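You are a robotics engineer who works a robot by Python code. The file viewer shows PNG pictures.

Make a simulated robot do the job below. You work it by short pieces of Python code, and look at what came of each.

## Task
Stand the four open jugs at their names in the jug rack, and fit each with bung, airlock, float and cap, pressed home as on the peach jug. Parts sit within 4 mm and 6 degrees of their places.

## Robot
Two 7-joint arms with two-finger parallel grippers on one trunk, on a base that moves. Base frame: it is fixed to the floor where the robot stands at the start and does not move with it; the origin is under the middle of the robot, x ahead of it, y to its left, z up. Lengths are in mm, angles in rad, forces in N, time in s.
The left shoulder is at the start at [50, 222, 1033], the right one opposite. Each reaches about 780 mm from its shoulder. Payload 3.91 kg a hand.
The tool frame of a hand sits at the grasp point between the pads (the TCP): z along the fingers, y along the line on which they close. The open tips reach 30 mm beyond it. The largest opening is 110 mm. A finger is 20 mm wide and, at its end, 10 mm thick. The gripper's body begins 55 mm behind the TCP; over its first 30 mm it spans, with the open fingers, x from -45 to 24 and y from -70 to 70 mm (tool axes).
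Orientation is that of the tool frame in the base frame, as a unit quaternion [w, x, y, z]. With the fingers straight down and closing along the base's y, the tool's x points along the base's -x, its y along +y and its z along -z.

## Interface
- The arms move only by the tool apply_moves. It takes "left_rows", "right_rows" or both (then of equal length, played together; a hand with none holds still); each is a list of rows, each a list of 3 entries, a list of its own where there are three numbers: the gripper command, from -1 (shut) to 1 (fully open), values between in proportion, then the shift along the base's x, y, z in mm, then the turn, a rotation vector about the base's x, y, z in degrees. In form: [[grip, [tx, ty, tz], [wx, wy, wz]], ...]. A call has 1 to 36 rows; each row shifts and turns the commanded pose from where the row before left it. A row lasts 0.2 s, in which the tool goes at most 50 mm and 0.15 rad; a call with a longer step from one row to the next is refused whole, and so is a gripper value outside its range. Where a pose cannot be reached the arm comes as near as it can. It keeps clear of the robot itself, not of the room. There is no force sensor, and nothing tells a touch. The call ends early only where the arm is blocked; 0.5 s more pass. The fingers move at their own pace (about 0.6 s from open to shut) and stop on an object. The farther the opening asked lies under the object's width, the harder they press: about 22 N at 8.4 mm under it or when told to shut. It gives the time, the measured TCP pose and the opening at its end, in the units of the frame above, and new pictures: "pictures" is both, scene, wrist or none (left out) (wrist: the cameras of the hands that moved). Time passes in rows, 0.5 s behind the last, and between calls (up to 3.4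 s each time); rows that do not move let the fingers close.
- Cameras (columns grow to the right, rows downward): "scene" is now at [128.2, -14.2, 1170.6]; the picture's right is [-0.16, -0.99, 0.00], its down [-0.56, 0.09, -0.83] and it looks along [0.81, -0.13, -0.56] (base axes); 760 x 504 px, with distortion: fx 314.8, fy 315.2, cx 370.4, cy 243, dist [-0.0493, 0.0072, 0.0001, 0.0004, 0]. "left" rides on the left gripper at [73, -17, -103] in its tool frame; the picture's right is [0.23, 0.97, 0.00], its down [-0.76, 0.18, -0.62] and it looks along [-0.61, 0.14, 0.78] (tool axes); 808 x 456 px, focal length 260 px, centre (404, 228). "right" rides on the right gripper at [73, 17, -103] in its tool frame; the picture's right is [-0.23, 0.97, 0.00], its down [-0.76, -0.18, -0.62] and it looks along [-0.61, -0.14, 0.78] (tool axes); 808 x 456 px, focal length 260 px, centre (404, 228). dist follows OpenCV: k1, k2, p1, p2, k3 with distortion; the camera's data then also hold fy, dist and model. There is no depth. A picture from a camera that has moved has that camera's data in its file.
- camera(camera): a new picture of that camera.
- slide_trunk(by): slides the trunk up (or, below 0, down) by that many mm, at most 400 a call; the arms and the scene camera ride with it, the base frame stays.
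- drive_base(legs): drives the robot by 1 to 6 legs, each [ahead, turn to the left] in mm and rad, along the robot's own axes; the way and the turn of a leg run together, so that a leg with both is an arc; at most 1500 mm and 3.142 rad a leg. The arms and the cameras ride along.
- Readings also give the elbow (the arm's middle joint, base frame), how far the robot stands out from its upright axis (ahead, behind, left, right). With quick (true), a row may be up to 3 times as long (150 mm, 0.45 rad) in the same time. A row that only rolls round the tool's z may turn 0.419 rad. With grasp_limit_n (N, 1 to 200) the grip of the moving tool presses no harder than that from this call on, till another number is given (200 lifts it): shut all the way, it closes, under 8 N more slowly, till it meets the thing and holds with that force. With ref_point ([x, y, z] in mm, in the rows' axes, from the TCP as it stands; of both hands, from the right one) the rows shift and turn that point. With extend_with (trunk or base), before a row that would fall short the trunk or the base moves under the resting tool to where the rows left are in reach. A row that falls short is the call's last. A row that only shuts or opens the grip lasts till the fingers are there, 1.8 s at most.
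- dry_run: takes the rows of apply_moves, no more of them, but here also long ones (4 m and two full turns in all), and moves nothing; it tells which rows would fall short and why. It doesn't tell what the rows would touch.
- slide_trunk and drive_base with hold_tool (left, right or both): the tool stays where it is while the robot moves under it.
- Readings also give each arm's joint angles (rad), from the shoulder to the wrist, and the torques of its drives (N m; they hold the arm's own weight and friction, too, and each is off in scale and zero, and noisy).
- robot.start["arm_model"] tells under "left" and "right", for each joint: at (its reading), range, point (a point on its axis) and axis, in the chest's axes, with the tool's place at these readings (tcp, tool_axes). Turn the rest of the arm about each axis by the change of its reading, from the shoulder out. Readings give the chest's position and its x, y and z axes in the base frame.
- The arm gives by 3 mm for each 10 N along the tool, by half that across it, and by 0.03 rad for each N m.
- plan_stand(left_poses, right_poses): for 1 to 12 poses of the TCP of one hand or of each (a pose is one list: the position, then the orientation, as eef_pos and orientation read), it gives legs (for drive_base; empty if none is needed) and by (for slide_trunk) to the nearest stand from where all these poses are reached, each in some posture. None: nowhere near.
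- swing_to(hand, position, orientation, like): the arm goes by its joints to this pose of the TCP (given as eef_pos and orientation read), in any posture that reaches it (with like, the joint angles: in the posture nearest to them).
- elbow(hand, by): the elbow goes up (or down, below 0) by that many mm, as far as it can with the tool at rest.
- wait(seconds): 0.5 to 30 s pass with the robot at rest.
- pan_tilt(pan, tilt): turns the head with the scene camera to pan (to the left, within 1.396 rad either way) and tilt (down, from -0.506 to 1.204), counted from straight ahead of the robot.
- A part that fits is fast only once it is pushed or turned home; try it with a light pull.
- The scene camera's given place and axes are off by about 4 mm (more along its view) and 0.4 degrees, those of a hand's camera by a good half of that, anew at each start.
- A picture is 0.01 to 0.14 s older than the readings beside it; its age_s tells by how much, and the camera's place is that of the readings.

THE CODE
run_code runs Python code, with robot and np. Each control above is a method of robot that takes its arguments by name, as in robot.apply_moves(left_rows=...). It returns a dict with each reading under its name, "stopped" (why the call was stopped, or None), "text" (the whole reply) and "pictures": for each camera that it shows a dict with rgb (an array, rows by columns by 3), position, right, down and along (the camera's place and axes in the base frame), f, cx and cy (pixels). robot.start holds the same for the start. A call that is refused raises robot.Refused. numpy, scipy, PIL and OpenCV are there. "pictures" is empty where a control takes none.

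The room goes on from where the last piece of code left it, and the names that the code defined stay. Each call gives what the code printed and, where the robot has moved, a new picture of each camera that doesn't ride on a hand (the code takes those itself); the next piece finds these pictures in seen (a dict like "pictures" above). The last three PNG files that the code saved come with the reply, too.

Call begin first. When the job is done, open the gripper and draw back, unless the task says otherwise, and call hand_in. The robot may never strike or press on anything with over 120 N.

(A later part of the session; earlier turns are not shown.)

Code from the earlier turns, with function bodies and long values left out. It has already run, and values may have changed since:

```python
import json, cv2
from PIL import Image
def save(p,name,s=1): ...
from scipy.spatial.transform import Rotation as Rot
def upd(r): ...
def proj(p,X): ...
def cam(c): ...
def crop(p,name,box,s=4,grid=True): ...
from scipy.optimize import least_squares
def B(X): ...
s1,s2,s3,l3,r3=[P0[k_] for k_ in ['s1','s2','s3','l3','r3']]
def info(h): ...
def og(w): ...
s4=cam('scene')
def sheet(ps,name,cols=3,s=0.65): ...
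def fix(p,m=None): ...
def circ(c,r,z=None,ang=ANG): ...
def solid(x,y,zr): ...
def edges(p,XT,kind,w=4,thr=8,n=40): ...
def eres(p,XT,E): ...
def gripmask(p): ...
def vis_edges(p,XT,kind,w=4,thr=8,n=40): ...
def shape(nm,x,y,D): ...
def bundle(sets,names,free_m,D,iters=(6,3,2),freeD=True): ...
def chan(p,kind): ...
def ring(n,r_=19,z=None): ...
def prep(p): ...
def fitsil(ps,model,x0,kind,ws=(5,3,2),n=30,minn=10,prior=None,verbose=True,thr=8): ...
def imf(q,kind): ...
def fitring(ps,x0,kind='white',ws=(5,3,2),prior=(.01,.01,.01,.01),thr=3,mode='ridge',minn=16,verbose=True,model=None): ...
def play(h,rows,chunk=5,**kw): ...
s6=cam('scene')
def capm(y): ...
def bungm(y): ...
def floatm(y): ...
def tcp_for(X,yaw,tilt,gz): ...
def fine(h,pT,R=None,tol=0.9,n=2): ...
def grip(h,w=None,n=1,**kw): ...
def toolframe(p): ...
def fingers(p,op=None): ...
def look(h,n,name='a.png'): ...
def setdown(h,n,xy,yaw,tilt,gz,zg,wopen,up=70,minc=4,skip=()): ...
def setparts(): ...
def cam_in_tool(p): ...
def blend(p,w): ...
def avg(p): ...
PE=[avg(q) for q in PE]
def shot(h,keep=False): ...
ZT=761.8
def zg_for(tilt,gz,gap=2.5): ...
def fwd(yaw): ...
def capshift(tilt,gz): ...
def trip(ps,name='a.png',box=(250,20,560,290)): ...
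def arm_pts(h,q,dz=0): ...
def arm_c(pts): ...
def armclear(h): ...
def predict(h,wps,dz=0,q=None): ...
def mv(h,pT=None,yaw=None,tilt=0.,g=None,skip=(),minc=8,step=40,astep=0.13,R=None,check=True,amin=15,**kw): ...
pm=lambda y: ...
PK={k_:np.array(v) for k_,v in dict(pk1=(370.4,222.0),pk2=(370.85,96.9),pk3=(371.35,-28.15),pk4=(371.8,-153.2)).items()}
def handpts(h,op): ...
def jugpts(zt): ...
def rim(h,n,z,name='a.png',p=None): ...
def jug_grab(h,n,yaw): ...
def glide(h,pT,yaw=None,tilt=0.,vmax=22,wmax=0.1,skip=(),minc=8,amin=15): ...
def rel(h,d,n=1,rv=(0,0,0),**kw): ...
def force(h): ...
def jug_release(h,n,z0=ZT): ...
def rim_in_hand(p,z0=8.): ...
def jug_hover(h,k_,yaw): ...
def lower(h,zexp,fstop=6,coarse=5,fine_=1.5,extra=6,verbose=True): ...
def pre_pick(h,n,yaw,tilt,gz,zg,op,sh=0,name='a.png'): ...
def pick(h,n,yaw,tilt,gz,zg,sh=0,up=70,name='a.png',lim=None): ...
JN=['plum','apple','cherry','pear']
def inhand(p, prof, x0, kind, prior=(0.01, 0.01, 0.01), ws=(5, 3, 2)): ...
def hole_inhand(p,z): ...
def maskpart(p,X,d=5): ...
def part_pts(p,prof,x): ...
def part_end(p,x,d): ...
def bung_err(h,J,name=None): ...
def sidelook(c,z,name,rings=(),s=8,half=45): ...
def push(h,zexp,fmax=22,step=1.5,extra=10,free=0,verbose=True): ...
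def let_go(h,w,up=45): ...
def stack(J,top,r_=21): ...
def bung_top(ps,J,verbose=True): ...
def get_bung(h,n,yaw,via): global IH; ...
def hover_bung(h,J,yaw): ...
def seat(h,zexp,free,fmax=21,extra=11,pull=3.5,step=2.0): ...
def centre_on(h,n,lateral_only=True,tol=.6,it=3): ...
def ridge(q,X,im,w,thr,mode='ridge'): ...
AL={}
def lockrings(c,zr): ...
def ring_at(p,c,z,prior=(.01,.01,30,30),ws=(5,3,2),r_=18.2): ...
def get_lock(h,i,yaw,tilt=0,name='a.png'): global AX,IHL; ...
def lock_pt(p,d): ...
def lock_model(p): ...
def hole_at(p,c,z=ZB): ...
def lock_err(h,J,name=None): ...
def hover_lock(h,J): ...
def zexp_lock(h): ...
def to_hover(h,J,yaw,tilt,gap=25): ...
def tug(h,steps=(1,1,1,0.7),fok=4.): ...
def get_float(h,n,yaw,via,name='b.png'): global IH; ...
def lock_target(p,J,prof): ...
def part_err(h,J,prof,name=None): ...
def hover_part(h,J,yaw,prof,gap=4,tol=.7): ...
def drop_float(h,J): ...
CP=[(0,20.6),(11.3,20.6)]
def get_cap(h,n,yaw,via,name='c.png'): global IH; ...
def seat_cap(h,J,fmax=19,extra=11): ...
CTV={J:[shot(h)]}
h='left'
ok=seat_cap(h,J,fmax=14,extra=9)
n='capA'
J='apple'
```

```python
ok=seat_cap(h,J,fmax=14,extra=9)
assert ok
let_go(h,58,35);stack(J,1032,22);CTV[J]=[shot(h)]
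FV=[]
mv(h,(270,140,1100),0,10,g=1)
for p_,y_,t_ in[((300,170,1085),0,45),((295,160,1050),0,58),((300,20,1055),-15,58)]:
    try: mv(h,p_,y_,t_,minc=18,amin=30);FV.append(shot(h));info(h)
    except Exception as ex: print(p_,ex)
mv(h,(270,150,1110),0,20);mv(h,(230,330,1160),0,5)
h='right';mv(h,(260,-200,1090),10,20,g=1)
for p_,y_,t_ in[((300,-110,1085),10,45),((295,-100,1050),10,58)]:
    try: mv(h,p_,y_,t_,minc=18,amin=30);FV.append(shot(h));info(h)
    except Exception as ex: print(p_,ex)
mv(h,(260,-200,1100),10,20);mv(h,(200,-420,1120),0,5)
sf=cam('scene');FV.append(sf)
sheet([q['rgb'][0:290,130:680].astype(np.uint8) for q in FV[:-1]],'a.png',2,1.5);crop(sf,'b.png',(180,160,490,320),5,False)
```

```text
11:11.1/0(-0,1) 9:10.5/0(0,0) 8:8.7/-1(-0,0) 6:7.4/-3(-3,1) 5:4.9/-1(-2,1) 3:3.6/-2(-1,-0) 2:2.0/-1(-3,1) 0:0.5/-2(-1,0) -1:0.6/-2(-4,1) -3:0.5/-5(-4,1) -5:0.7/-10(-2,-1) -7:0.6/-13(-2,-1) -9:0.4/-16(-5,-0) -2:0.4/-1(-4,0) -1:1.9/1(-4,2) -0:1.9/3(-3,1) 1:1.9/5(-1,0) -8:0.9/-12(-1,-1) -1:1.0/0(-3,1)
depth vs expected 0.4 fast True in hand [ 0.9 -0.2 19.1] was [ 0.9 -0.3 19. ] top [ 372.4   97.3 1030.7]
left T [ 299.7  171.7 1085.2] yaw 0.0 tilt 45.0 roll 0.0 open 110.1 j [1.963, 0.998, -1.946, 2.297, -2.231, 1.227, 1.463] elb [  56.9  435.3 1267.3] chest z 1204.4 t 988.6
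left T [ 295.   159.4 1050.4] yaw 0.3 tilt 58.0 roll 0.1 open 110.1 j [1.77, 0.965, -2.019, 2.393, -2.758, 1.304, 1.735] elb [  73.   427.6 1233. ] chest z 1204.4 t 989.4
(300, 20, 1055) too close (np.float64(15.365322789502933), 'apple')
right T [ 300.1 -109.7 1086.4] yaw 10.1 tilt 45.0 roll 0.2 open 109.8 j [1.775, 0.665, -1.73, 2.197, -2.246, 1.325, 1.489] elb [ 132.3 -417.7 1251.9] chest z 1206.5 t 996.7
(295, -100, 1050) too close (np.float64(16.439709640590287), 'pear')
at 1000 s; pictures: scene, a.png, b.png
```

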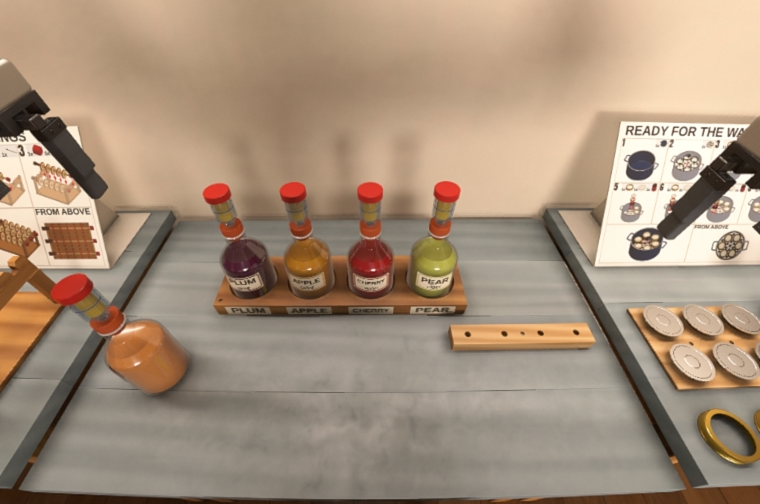

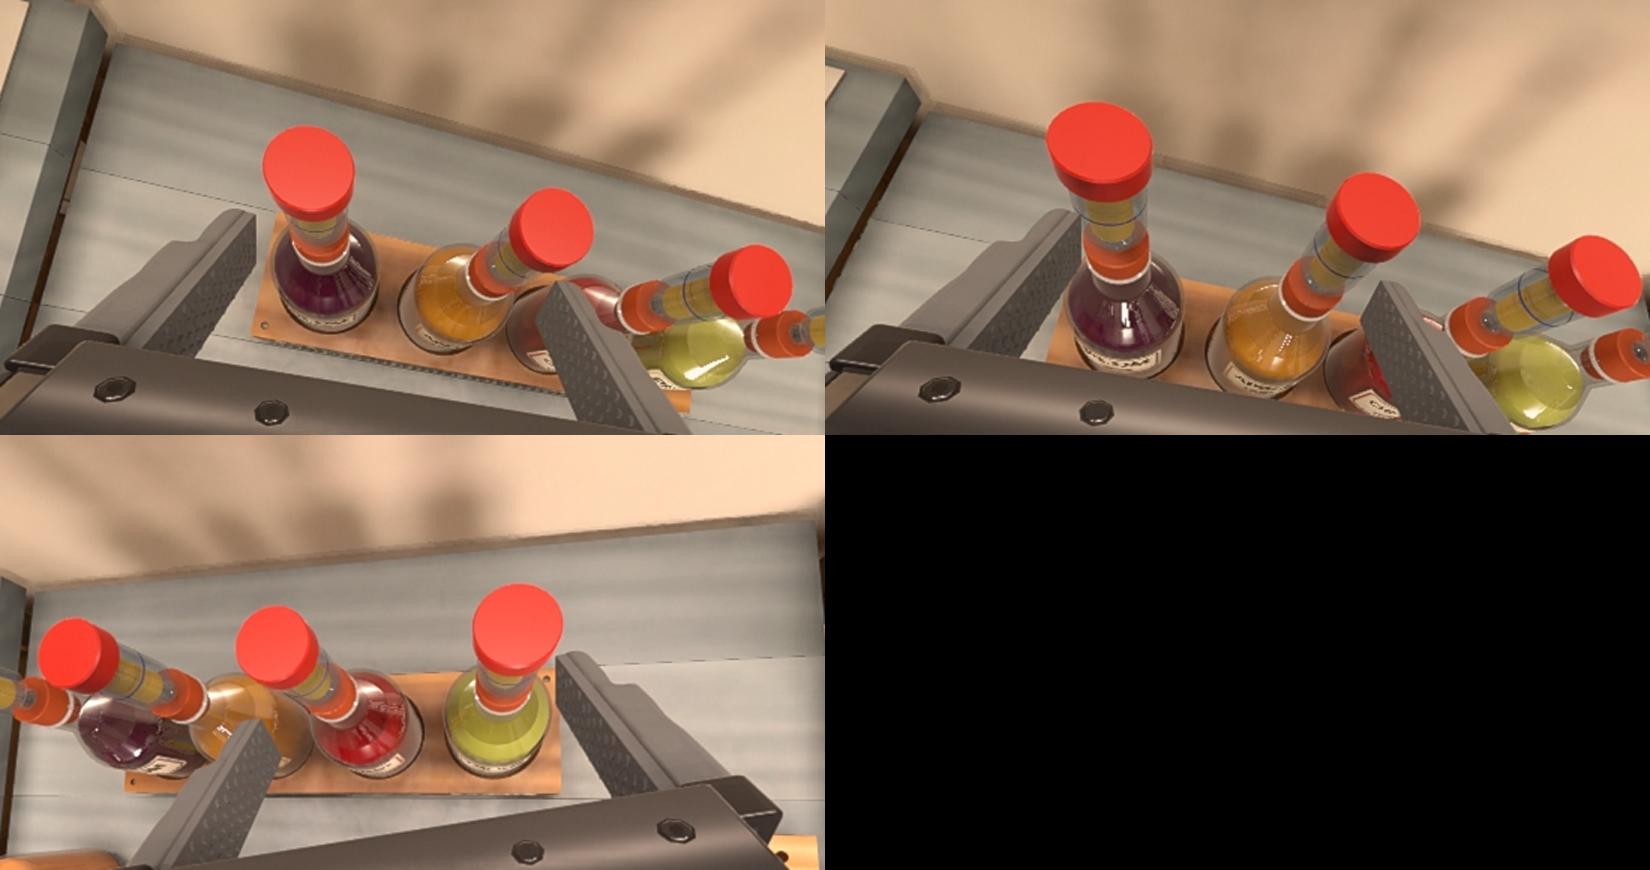

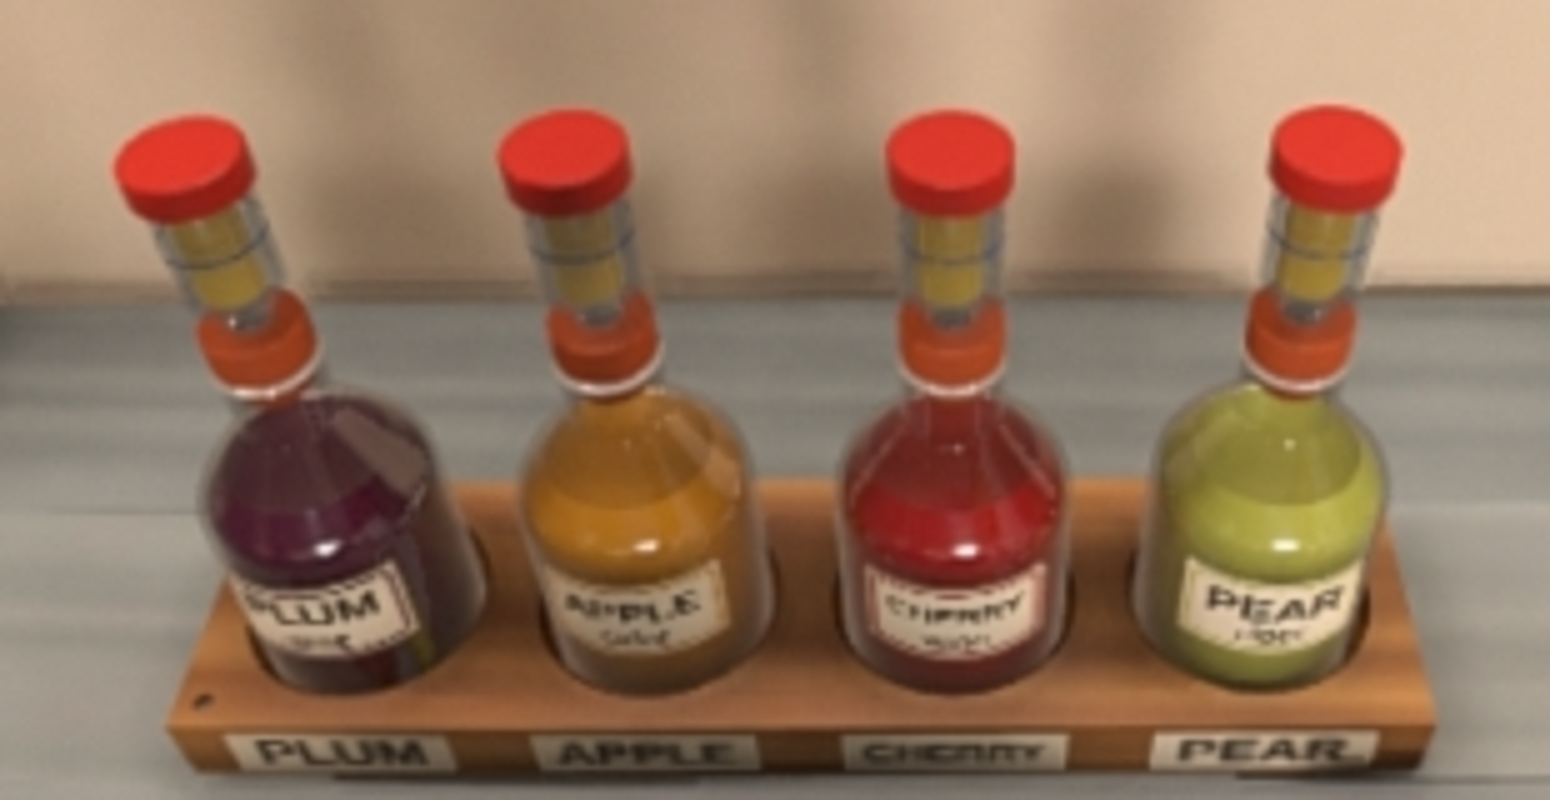

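```python
def report(nm,views,c,dz,ref):
    def capt(y):
        X=solid(0,0,[(0,20.6),(-11.3,20.6)]);return Rot.from_rotvec([y[3],y[4],0],degrees=True).apply(X)+y[:3]
    cp=fitsil(views,capt,[*c,1019.6+dz,0,0],'red',ws=(3,2,1.5),n=60,verbose=False)
    vs=[maskpart(q,capt(cp),3) if 'tcp' in q else q for q in views]
    rg=fitring(vs,[*c,986.2+dz,18.2],'blue',mode='thin',ws=(3,2,1.5),thr=4,minn=8,prior=(.01,.01,.01,30),verbose=False)
    bg=fitsil(vs,lambda y:solid(y[0],y[1],[(y[2],18.7),(y[2]-15.5,18.7)]),[*c,946+dz],'red',ws=(3,2,1.5),n=60,verbose=False,thr=15)
    fl=fitsil(vs,lambda y:solid(y[0],y[1],[(y[2],11),(y[2]+37.5,11)]),[*c,962.5+dz],'yel',ws=(3,2,1.5),n=60,verbose=False,thr=5)
    o=lambda x:'(%.1f,%.1f) h %.1f'%(x[0]-ref[0],x[1]-ref[1],x[2]-ZT-dz)
    print('%-7s bung %s | ring %s | float %s | cap %s tilt %.1f'%(nm,o(bg),o(rg),o(fl),o(cp),np.hypot(*cp[3:])))
report('peach',PE+[s1,s4,s6],np.array([185.3,352.8]),0,[185.3,352.8])
for J,k_ in zip(JN,PK): report(J,FV+CTV[J],AL[J][:2],10.8,PK[k_])
fitsil([s4],pm,[186,354,1019.5],'red',prior=(.01,.01,10));fitsil([sf],pm,[186,354,1019.5],'red',prior=(.01,.01,10))
info('left');info('right')
```

```text
peach   bung (0.4,1.0) h 184.0 | ring (0.1,0.4) h 224.3 | float (-0.2,-0.3) h 201.6 | cap (-0.2,-0.3) h 256.9 tilt 2.1
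plum    bung (0.3,0.0) h 183.6 | ring (0.5,-0.0) h 223.7 | float (-3.2,-0.9) h 203.9 | cap (0.3,-0.2) h 256.0 tilt 2.3
apple   bung (0.5,-0.3) h 184.9 | ring (0.7,-0.3) h 224.5 | float (-2.4,-0.0) h 203.1 | cap (0.7,-0.1) h 256.4 tilt 1.2
cherry  bung (-2.3,0.0) h 184.5 | ring (-3.4,-0.3) h 225.0 | float (-4.1,1.2) h 202.6 | cap (-2.6,0.1) h 256.5 tilt 2.0
pear    bung (-0.2,0.8) h 184.3 | ring (-0.5,0.5) h 224.5 | float (-1.9,2.6) h 202.0 | cap (-1.0,0.9) h 256.7 tilt 3.3
[185.14, 352.49, 1019.5] views 1 n 33 med 0.17
[184.9, 352.67, 1019.5] views 1 n 33 med 0.16
left T [ 230.   329.4 1156.2] yaw -0.1 tilt 5.2 roll 0.4 open 110.1 j [2.201, 1.283, -1.826, 1.885, -1.339, 1.773, 0.606] elb [ -25.4  475.2 1261.2] chest z 1206.4 t 1000.2
right T [ 200.  -420.6 1120.7] yaw 0.2 tilt 5.1 roll -0.1 open 109.8 j [1.89, 1.47, -1.55, 1.983, -1.447, 1.791, 0.527] elb [ -60.2 -542.2 1221.3] chest z 1206.4 t 1000.2
at 1000 s; pictures: none, as the robot has not moved
```

```python
def float_check(J,views,c,z0):
    x=np.array([*c,z0])
    mod=lambda y:solid(y[0],y[1],[(y[2],11),(y[2]+37.5,11)])
    for w in(3,2,1.5):
        obs=[]
        for p in views:
            q=prep(p);E=vis_edges(q,mod(x),'yel',w,6,80)
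            if E is None: continue
            m=np.zeros(p['rgb'].shape[:2],np.uint8)
            cv2.fillConvexPoly(m,cv2.convexHull(proj(q,B(solid(*c,[(z0+45,21),(z0+58,21)]))).round().astype(np.int32)),1);m=cv2.dilate(m,np.ones((9,9),np.uint8))
            top=proj(q,B([*x[:2],x[2]+37.5]))[0];bot=proj(q,B(x))[0];ax=(top-bot)/np.linalg.norm(top-bot)
            E=E[(m[E[:,3].round().astype(int),E[:,2].round().astype(int)]==0)&(E[:,:2]@ax<.3)]
            if len(E)>=8: obs.append((q,E))
        x=least_squares(lambda y:np.concatenate([eres(q,mod(y),E) for q,E in obs]),x,loss='cauchy',f_scale=.7).x
    print(J,'off airlock axis',x[:2]-c,'bottom',round(x[2]-z0,1),'views',len(obs));return x
float_check('peach',PE+[s1,s4,s6],np.array([185.4,353.]),962.5)
tiles=[]
for J in JN:
    c=fitsil(FV+CTV[J],lambda y:solid(y[0],y[1],[(y[2],20.6),(y[2]-11.3,20.6)]),[*AL[J][:2],1030],'red',verbose=False)[:2]
    x=float_check(J,FV+CTV[J],c,973.3)
for q,box in((FV[1],(270,60,370,200)),(FV[1],(430,105,540,245)),(FV[2],(275,105,385,245)),(FV[2],(420,90,530,230))):
    tiles.append(cv2.resize(q['rgb'][box[1]:box[3],box[0]:box[0]+100].astype(np.uint8),None,fx=4,fy=4,interpolation=cv2.INTER_CUBIC))
Image.fromarray(np.hstack(tiles)).save('a.png')
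```

```text
peach off airlock axis [-0.3 -0.4] bottom 1.2 views 7
plum off airlock axis [-4.3 -1. ] bottom 4.3 views 4
apple off airlock axis [-3.   0.2] bottom 2.4 views 4
cherry off airlock axis [-2.4  1.8] bottom 2.0 views 3
pear off airlock axis [-1.5  2. ] bottom 1.4 views 3
at 1000 s; pictures: a.png
```

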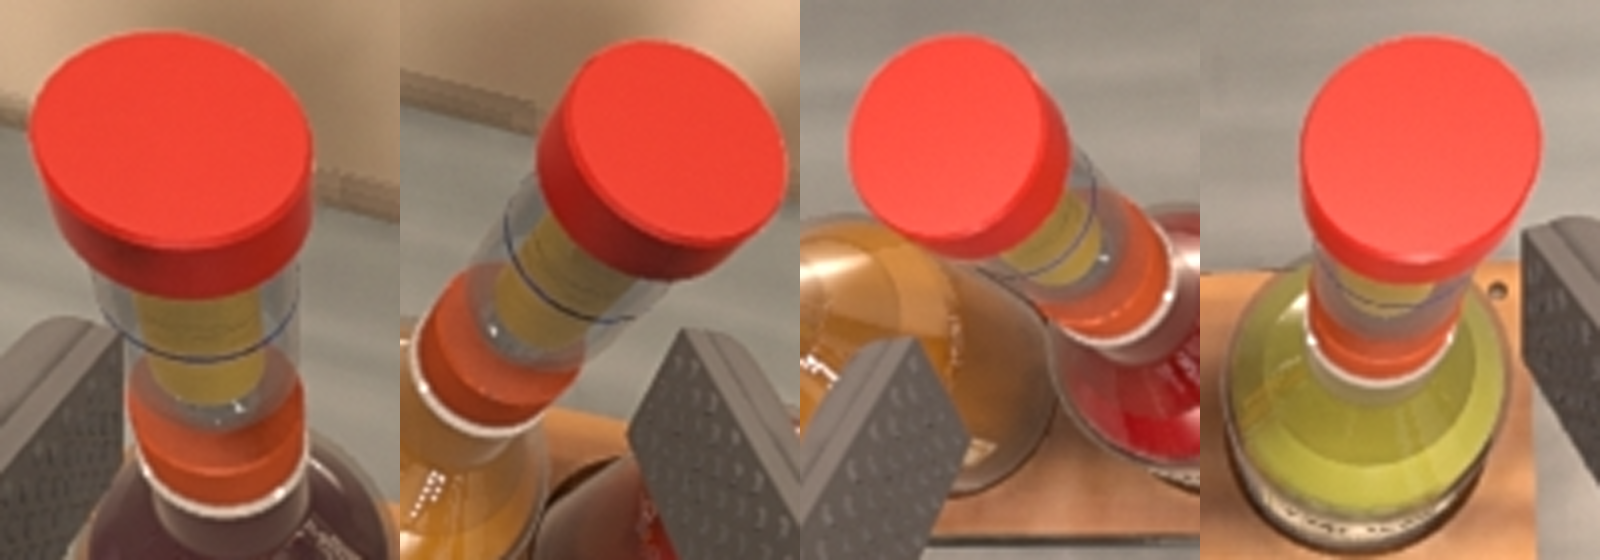

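```python
BV=[]
h='left';mv(h,(330,200,1120),0,0)
for p_,y_ in[((430,200,1090),0),((425,120,1090),-15)]:
    try: mv(h,p_,y_,0,minc=18);BV.append(shot(h))
    except Exception as ex: print(p_,ex)
mv(h,(330,200,1130),0,0);mv(h,(230,330,1160),0,5)
h='right';mv(h,(330,-200,1120),0,0)
for p_,y_ in[((425,-170,1090),0),((415,-70,1090),15)]:
    try: mv(h,p_,y_,0,minc=18);BV.append(shot(h))
    except Exception as ex: print(p_,ex)
mv(h,(330,-200,1130),0,0);mv(h,(200,-420,1130),0,5)
for J,k_ in zip(JN,PK):
    V=FV+BV+CTV[J]
    c=fitsil(V,lambda y:solid(y[0],y[1],[(y[2],20.6),(y[2]-11.3,20.6)]),[*AL[J][:2],1030],'red',verbose=False)[:2]
    x=float_check(J,V,c,974.2);report(J,V,AL[J][:2],10.8,PK[k_])
sheet([q['rgb'][0:290,130:680].astype(np.uint8) for q in BV],'a.png',2,1.5);info('left');info('right')
```

```text
plum off airlock axis [-2.4  0.4] bottom -0.2 views 8
plum    bung (-0.1,0.1) h 184.6 | ring (-0.2,0.1) h 224.9 | float (-2.2,0.1) h 201.6 | cap (-0.2,-0.2) h 256.5 tilt 2.6
apple off airlock axis [-2.6 -0.1] bottom -0.7 views 8
apple   bung (0.5,-0.1) h 185.0 | ring (0.6,0.1) h 225.0 | float (-2.2,-0.1) h 200.8 | cap (0.5,-0.2) h 256.7 tilt 0.7
cherry off airlock axis [-1.5  0.7] bottom -1.4 views 7
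cherry  bung (-2.1,0.1) h 184.4 | ring (-2.3,-0.5) h 224.2 | float (-3.6,0.5) h 200.3 | cap (-2.1,0.1) h 256.3 tilt 2.3
pear off airlock axis [-0.7  0.8] bottom -1.1 views 7
pear    bung (-0.3,0.8) h 184.0 | ring (-0.2,0.7) h 224.6 | float (-1.2,1.5) h 200.6 | cap (-0.3,0.8) h 256.5 tilt 2.8
left T [ 228.1  329.7 1160. ] yaw -0.1 tilt 4.6 roll -0.1 open 110.1 j [2.213, 1.267, -1.826, 1.873, -1.33, 1.792, 0.609] elb [ -25.4  473.1 1263.2] chest z 1202.0 t 1014.7
right T [ 200.3 -421.2 1128.7] yaw -0.3 tilt 4.9 roll 0.1 open 109.8 j [1.944, 1.456, -1.567, 1.965, -1.428, 1.829, 0.532] elb [ -57.8 -543.6 1221.6] chest z 1202.0 t 1014.7
at 1015 s; pictures: scene, a.png
```

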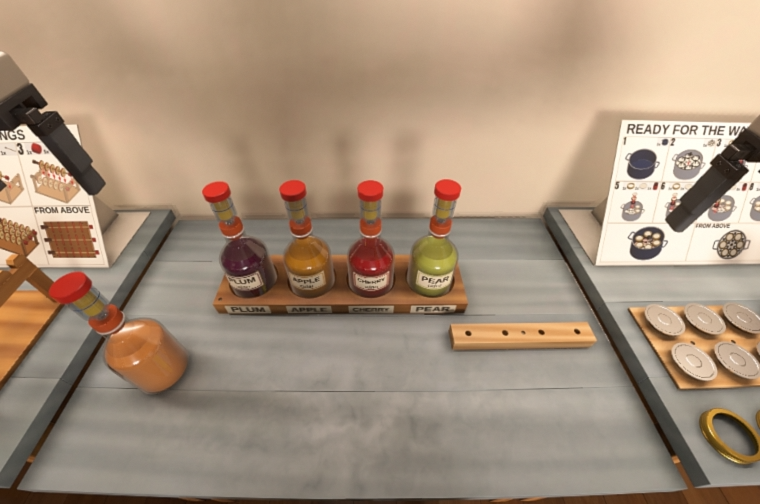

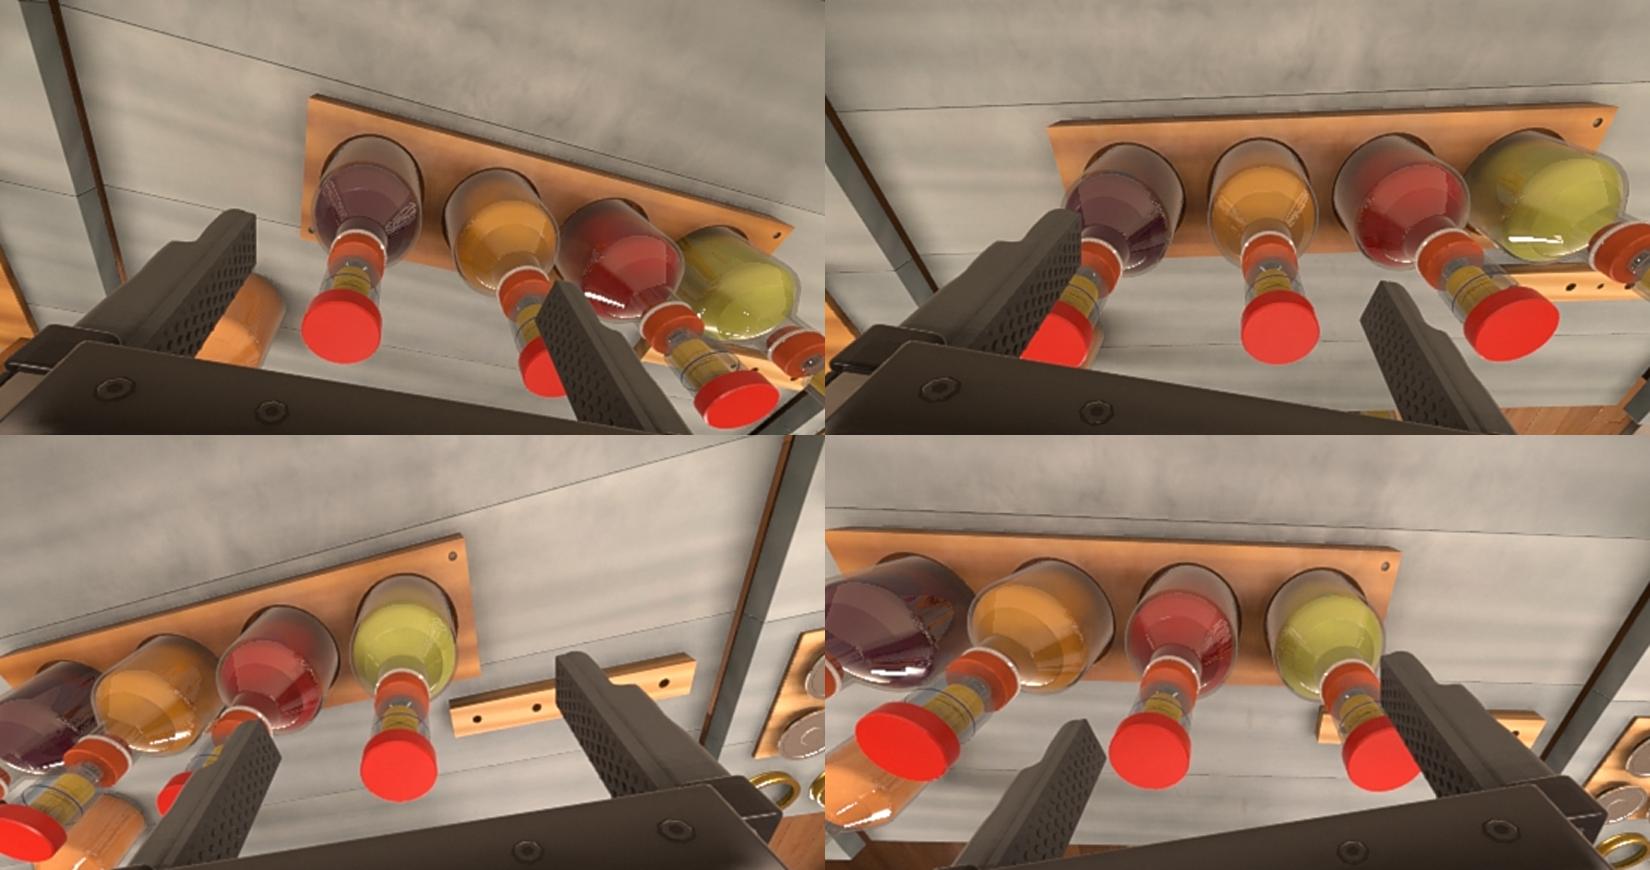

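```python
def side_off(p,J):
    c=fitsil([p],lambda y:solid(y[0],y[1],[(1029.3,20.6),(1018,20.6)]),AL[J][:2],'red',verbose=False,n=60)
    q=maskpart(p,solid(*c,[(1030,21),(1017,21)]),5)
    b=fitsil([q],lambda y:solid(y[0],y[1],[(957,18.7),(941.5,18.7)]),c,'red',ws=(3,2,1.5),verbose=False,n=60,thr=15)
    f=fitsil([q],lambda y:solid(y[0],y[1],[(973.5,11),(1011,11)]),c,'yel',ws=(4,2,1.5),verbose=False,n=100,thr=6,minn=6)
    ax=b+(c-b)*.35;return (f-ax).round(2).tolist()
h='left';mv(h,(330,200,1120),30,0);SVW=[]
mv(h,(375,180,1085),80,0,minc=18);pa=shot(h);print('apple',side_off(pa,'apple'),'cherry',side_off(pa,'cherry'))
upd(robot.wait(seconds=30));upd(robot.wait(seconds=30));pb=shot(h);print('apple after 60 s',side_off(pb,'apple'),'cherry',side_off(pb,'cherry'))
mv(h,(360,170,1100),0,0);mv(h,(375,150,1085),-80,0,minc=18);pc_=shot(h);print('plum',side_off(pc_,'plum'))
def zoomat(p,J):
    u,v=proj(fix(p),B([*AL[J][:2],985]))[0];u=int(u);v=int(max(v,60));return cv2.resize(p['rgb'][v-60:v+70,u-45:u+45].astype(np.uint8),None,fx=6,fy=6,interpolation=cv2.INTER_CUBIC)
Image.fromarray(np.hstack([zoomat(pa,'apple'),zoomat(pb,'apple'),zoomat(pc_,'plum')])).save('a.png')
```

```text
apple [-1.91, 0.34] cherry [0.0, 0.0]
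apple after 60 s [-1.57, 0.28] cherry [0.0, 0.0]
plum [-1.12, -0.06]
at 1085 s; pictures: scene, a.png
```

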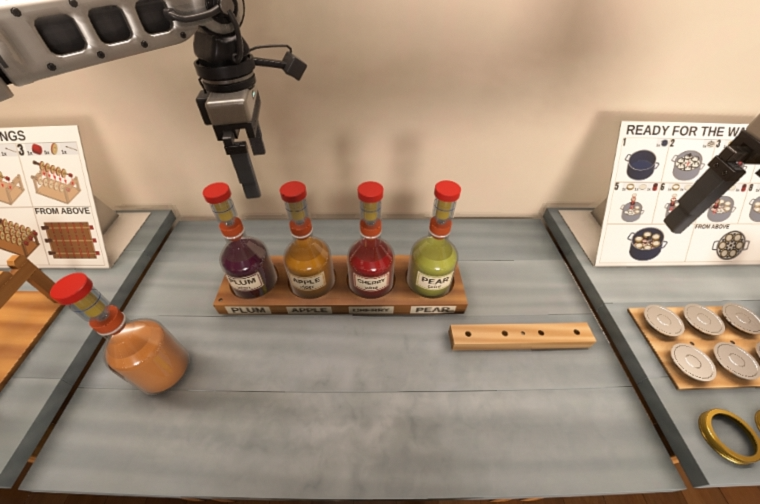

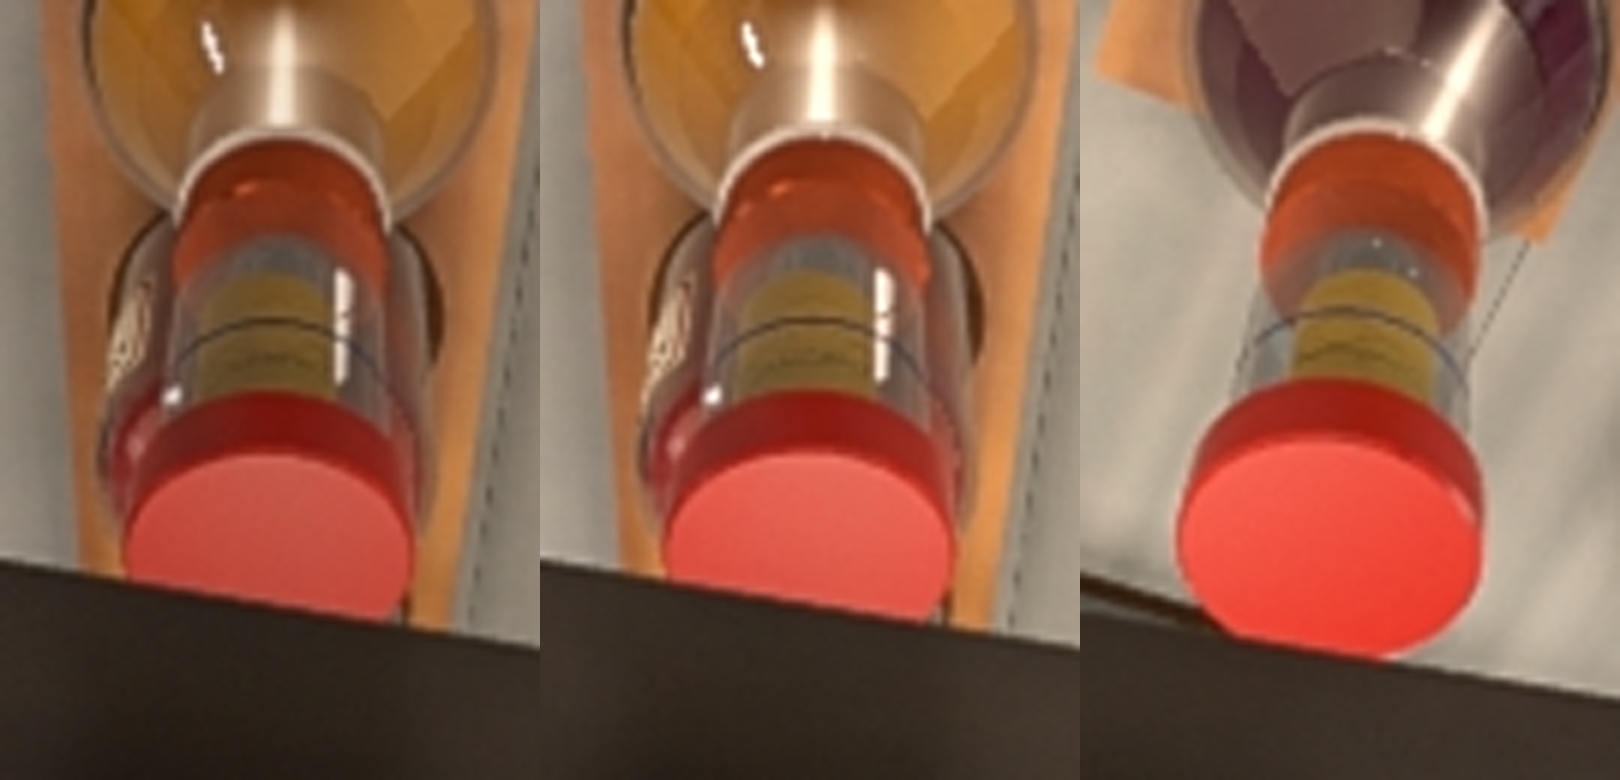

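```python
mv(h,(330,190,1140),-10,0);mv(h,(200,340,1160),0,5);upd(robot.wait(seconds=2))
sf=cam('scene');save(sf,'a.png',2);info('left');info('right')
```

```text
left T [ 199.6  339.9 1158.1] yaw 0.2 tilt 4.8 roll -0.1 open 110.1 j [2.213, 1.375, -1.778, 1.967, -1.339, 1.838, 0.614] elb [ -47.6  483.1 1244.3] chest z 1203.2 t 1092.4
right T [ 199.4 -419.4 1129.7] yaw -0.3 tilt 4.8 roll 0.3 open 109.8 j [1.943, 1.454, -1.569, 1.965, -1.429, 1.827, 0.536] elb [ -57.9 -544.4 1222.2] chest z 1203.2 t 1092.4
at 1092 s; pictures: scene, a.png
```

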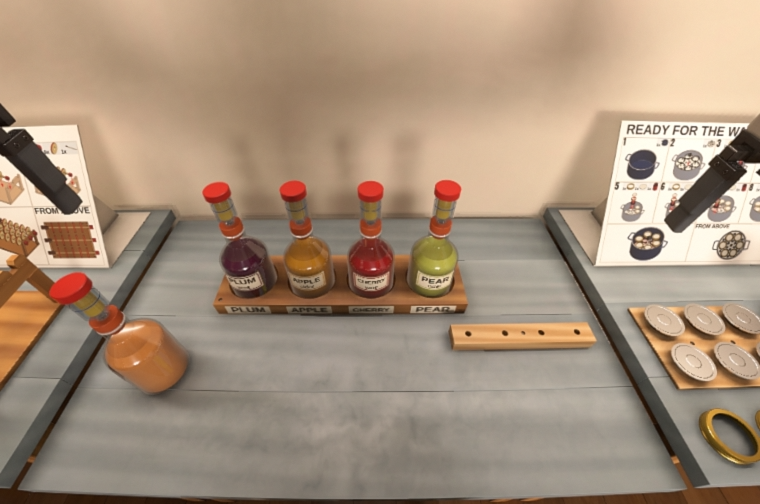

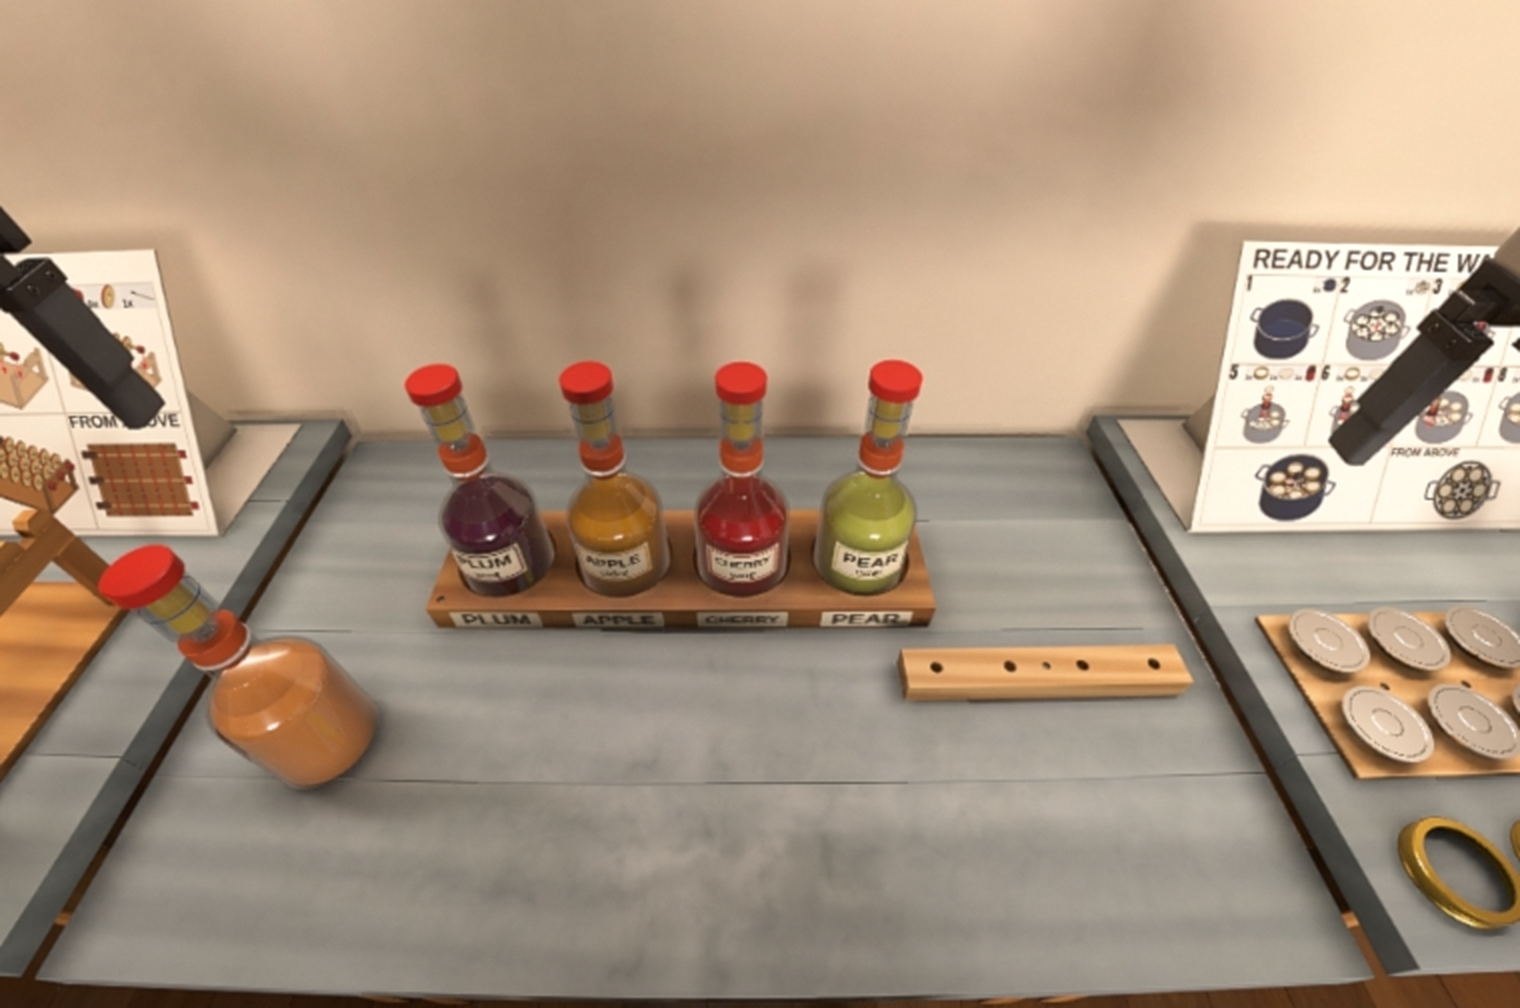

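```python
from PIL import Image
r = robot.camera(camera="scene")
print(r["text"][:1500])
p = r["pictures"]["scene"]
im = Image.fromarray(np.asarray(p["rgb"]).astype(np.uint8))
im = im.resize((im.width*2, im.height*2), Image.LANCZOS)
im.save("final_scene.png")
```

```text
taken
at 1092 s; pictures: final_scene.png
```

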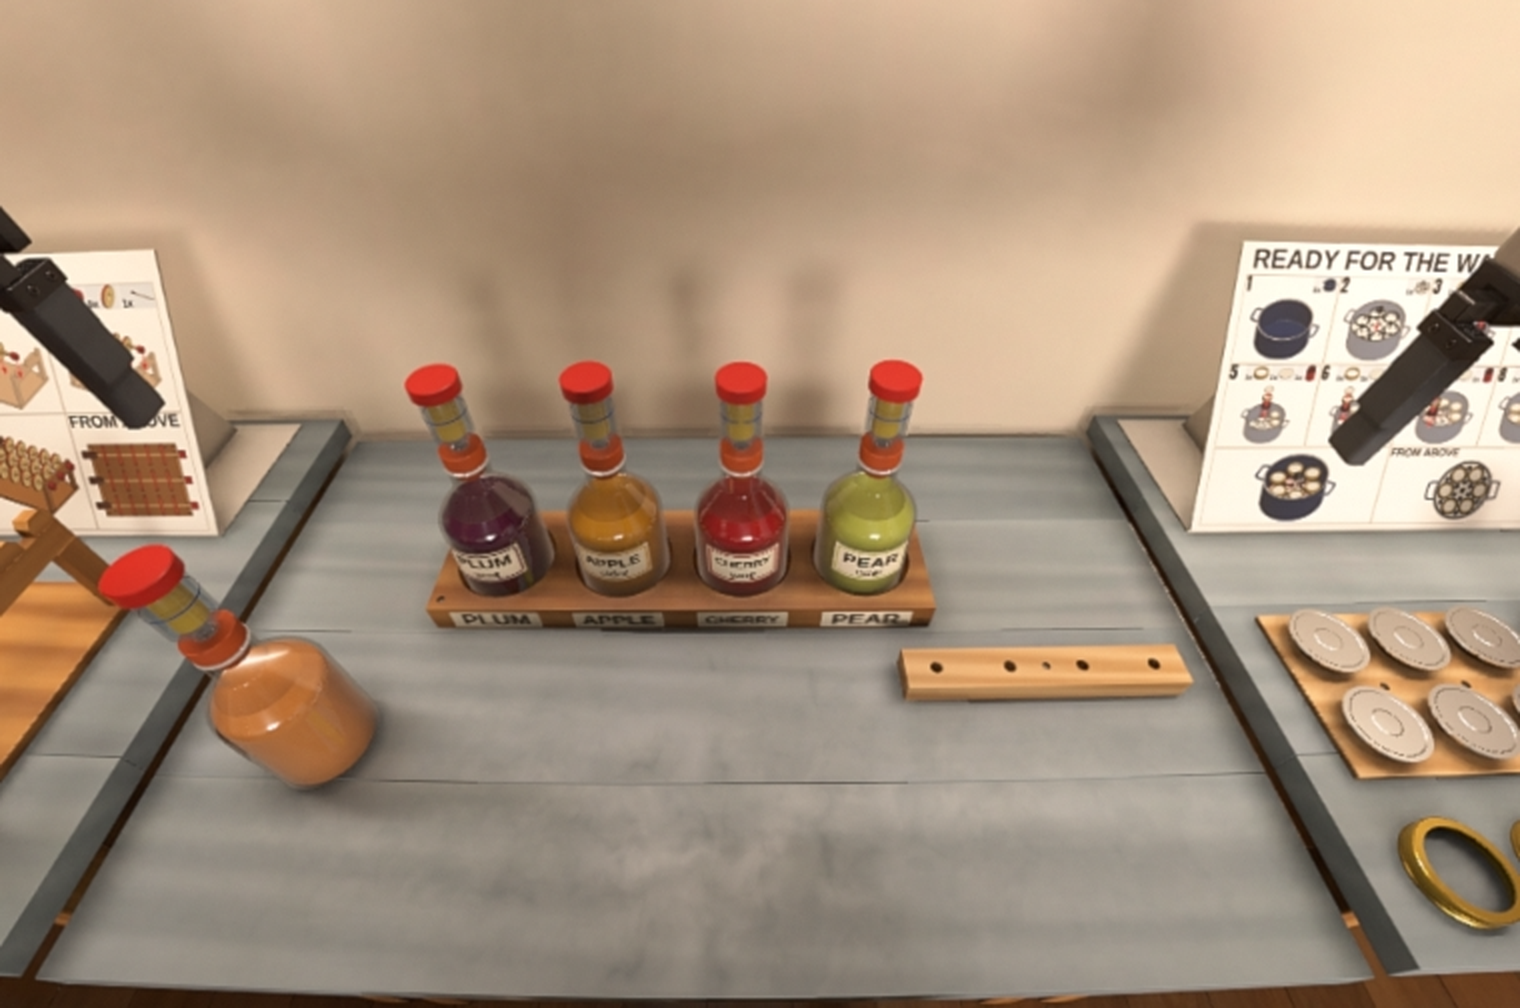

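Request:
hand_in()

```text
Handed in.
```

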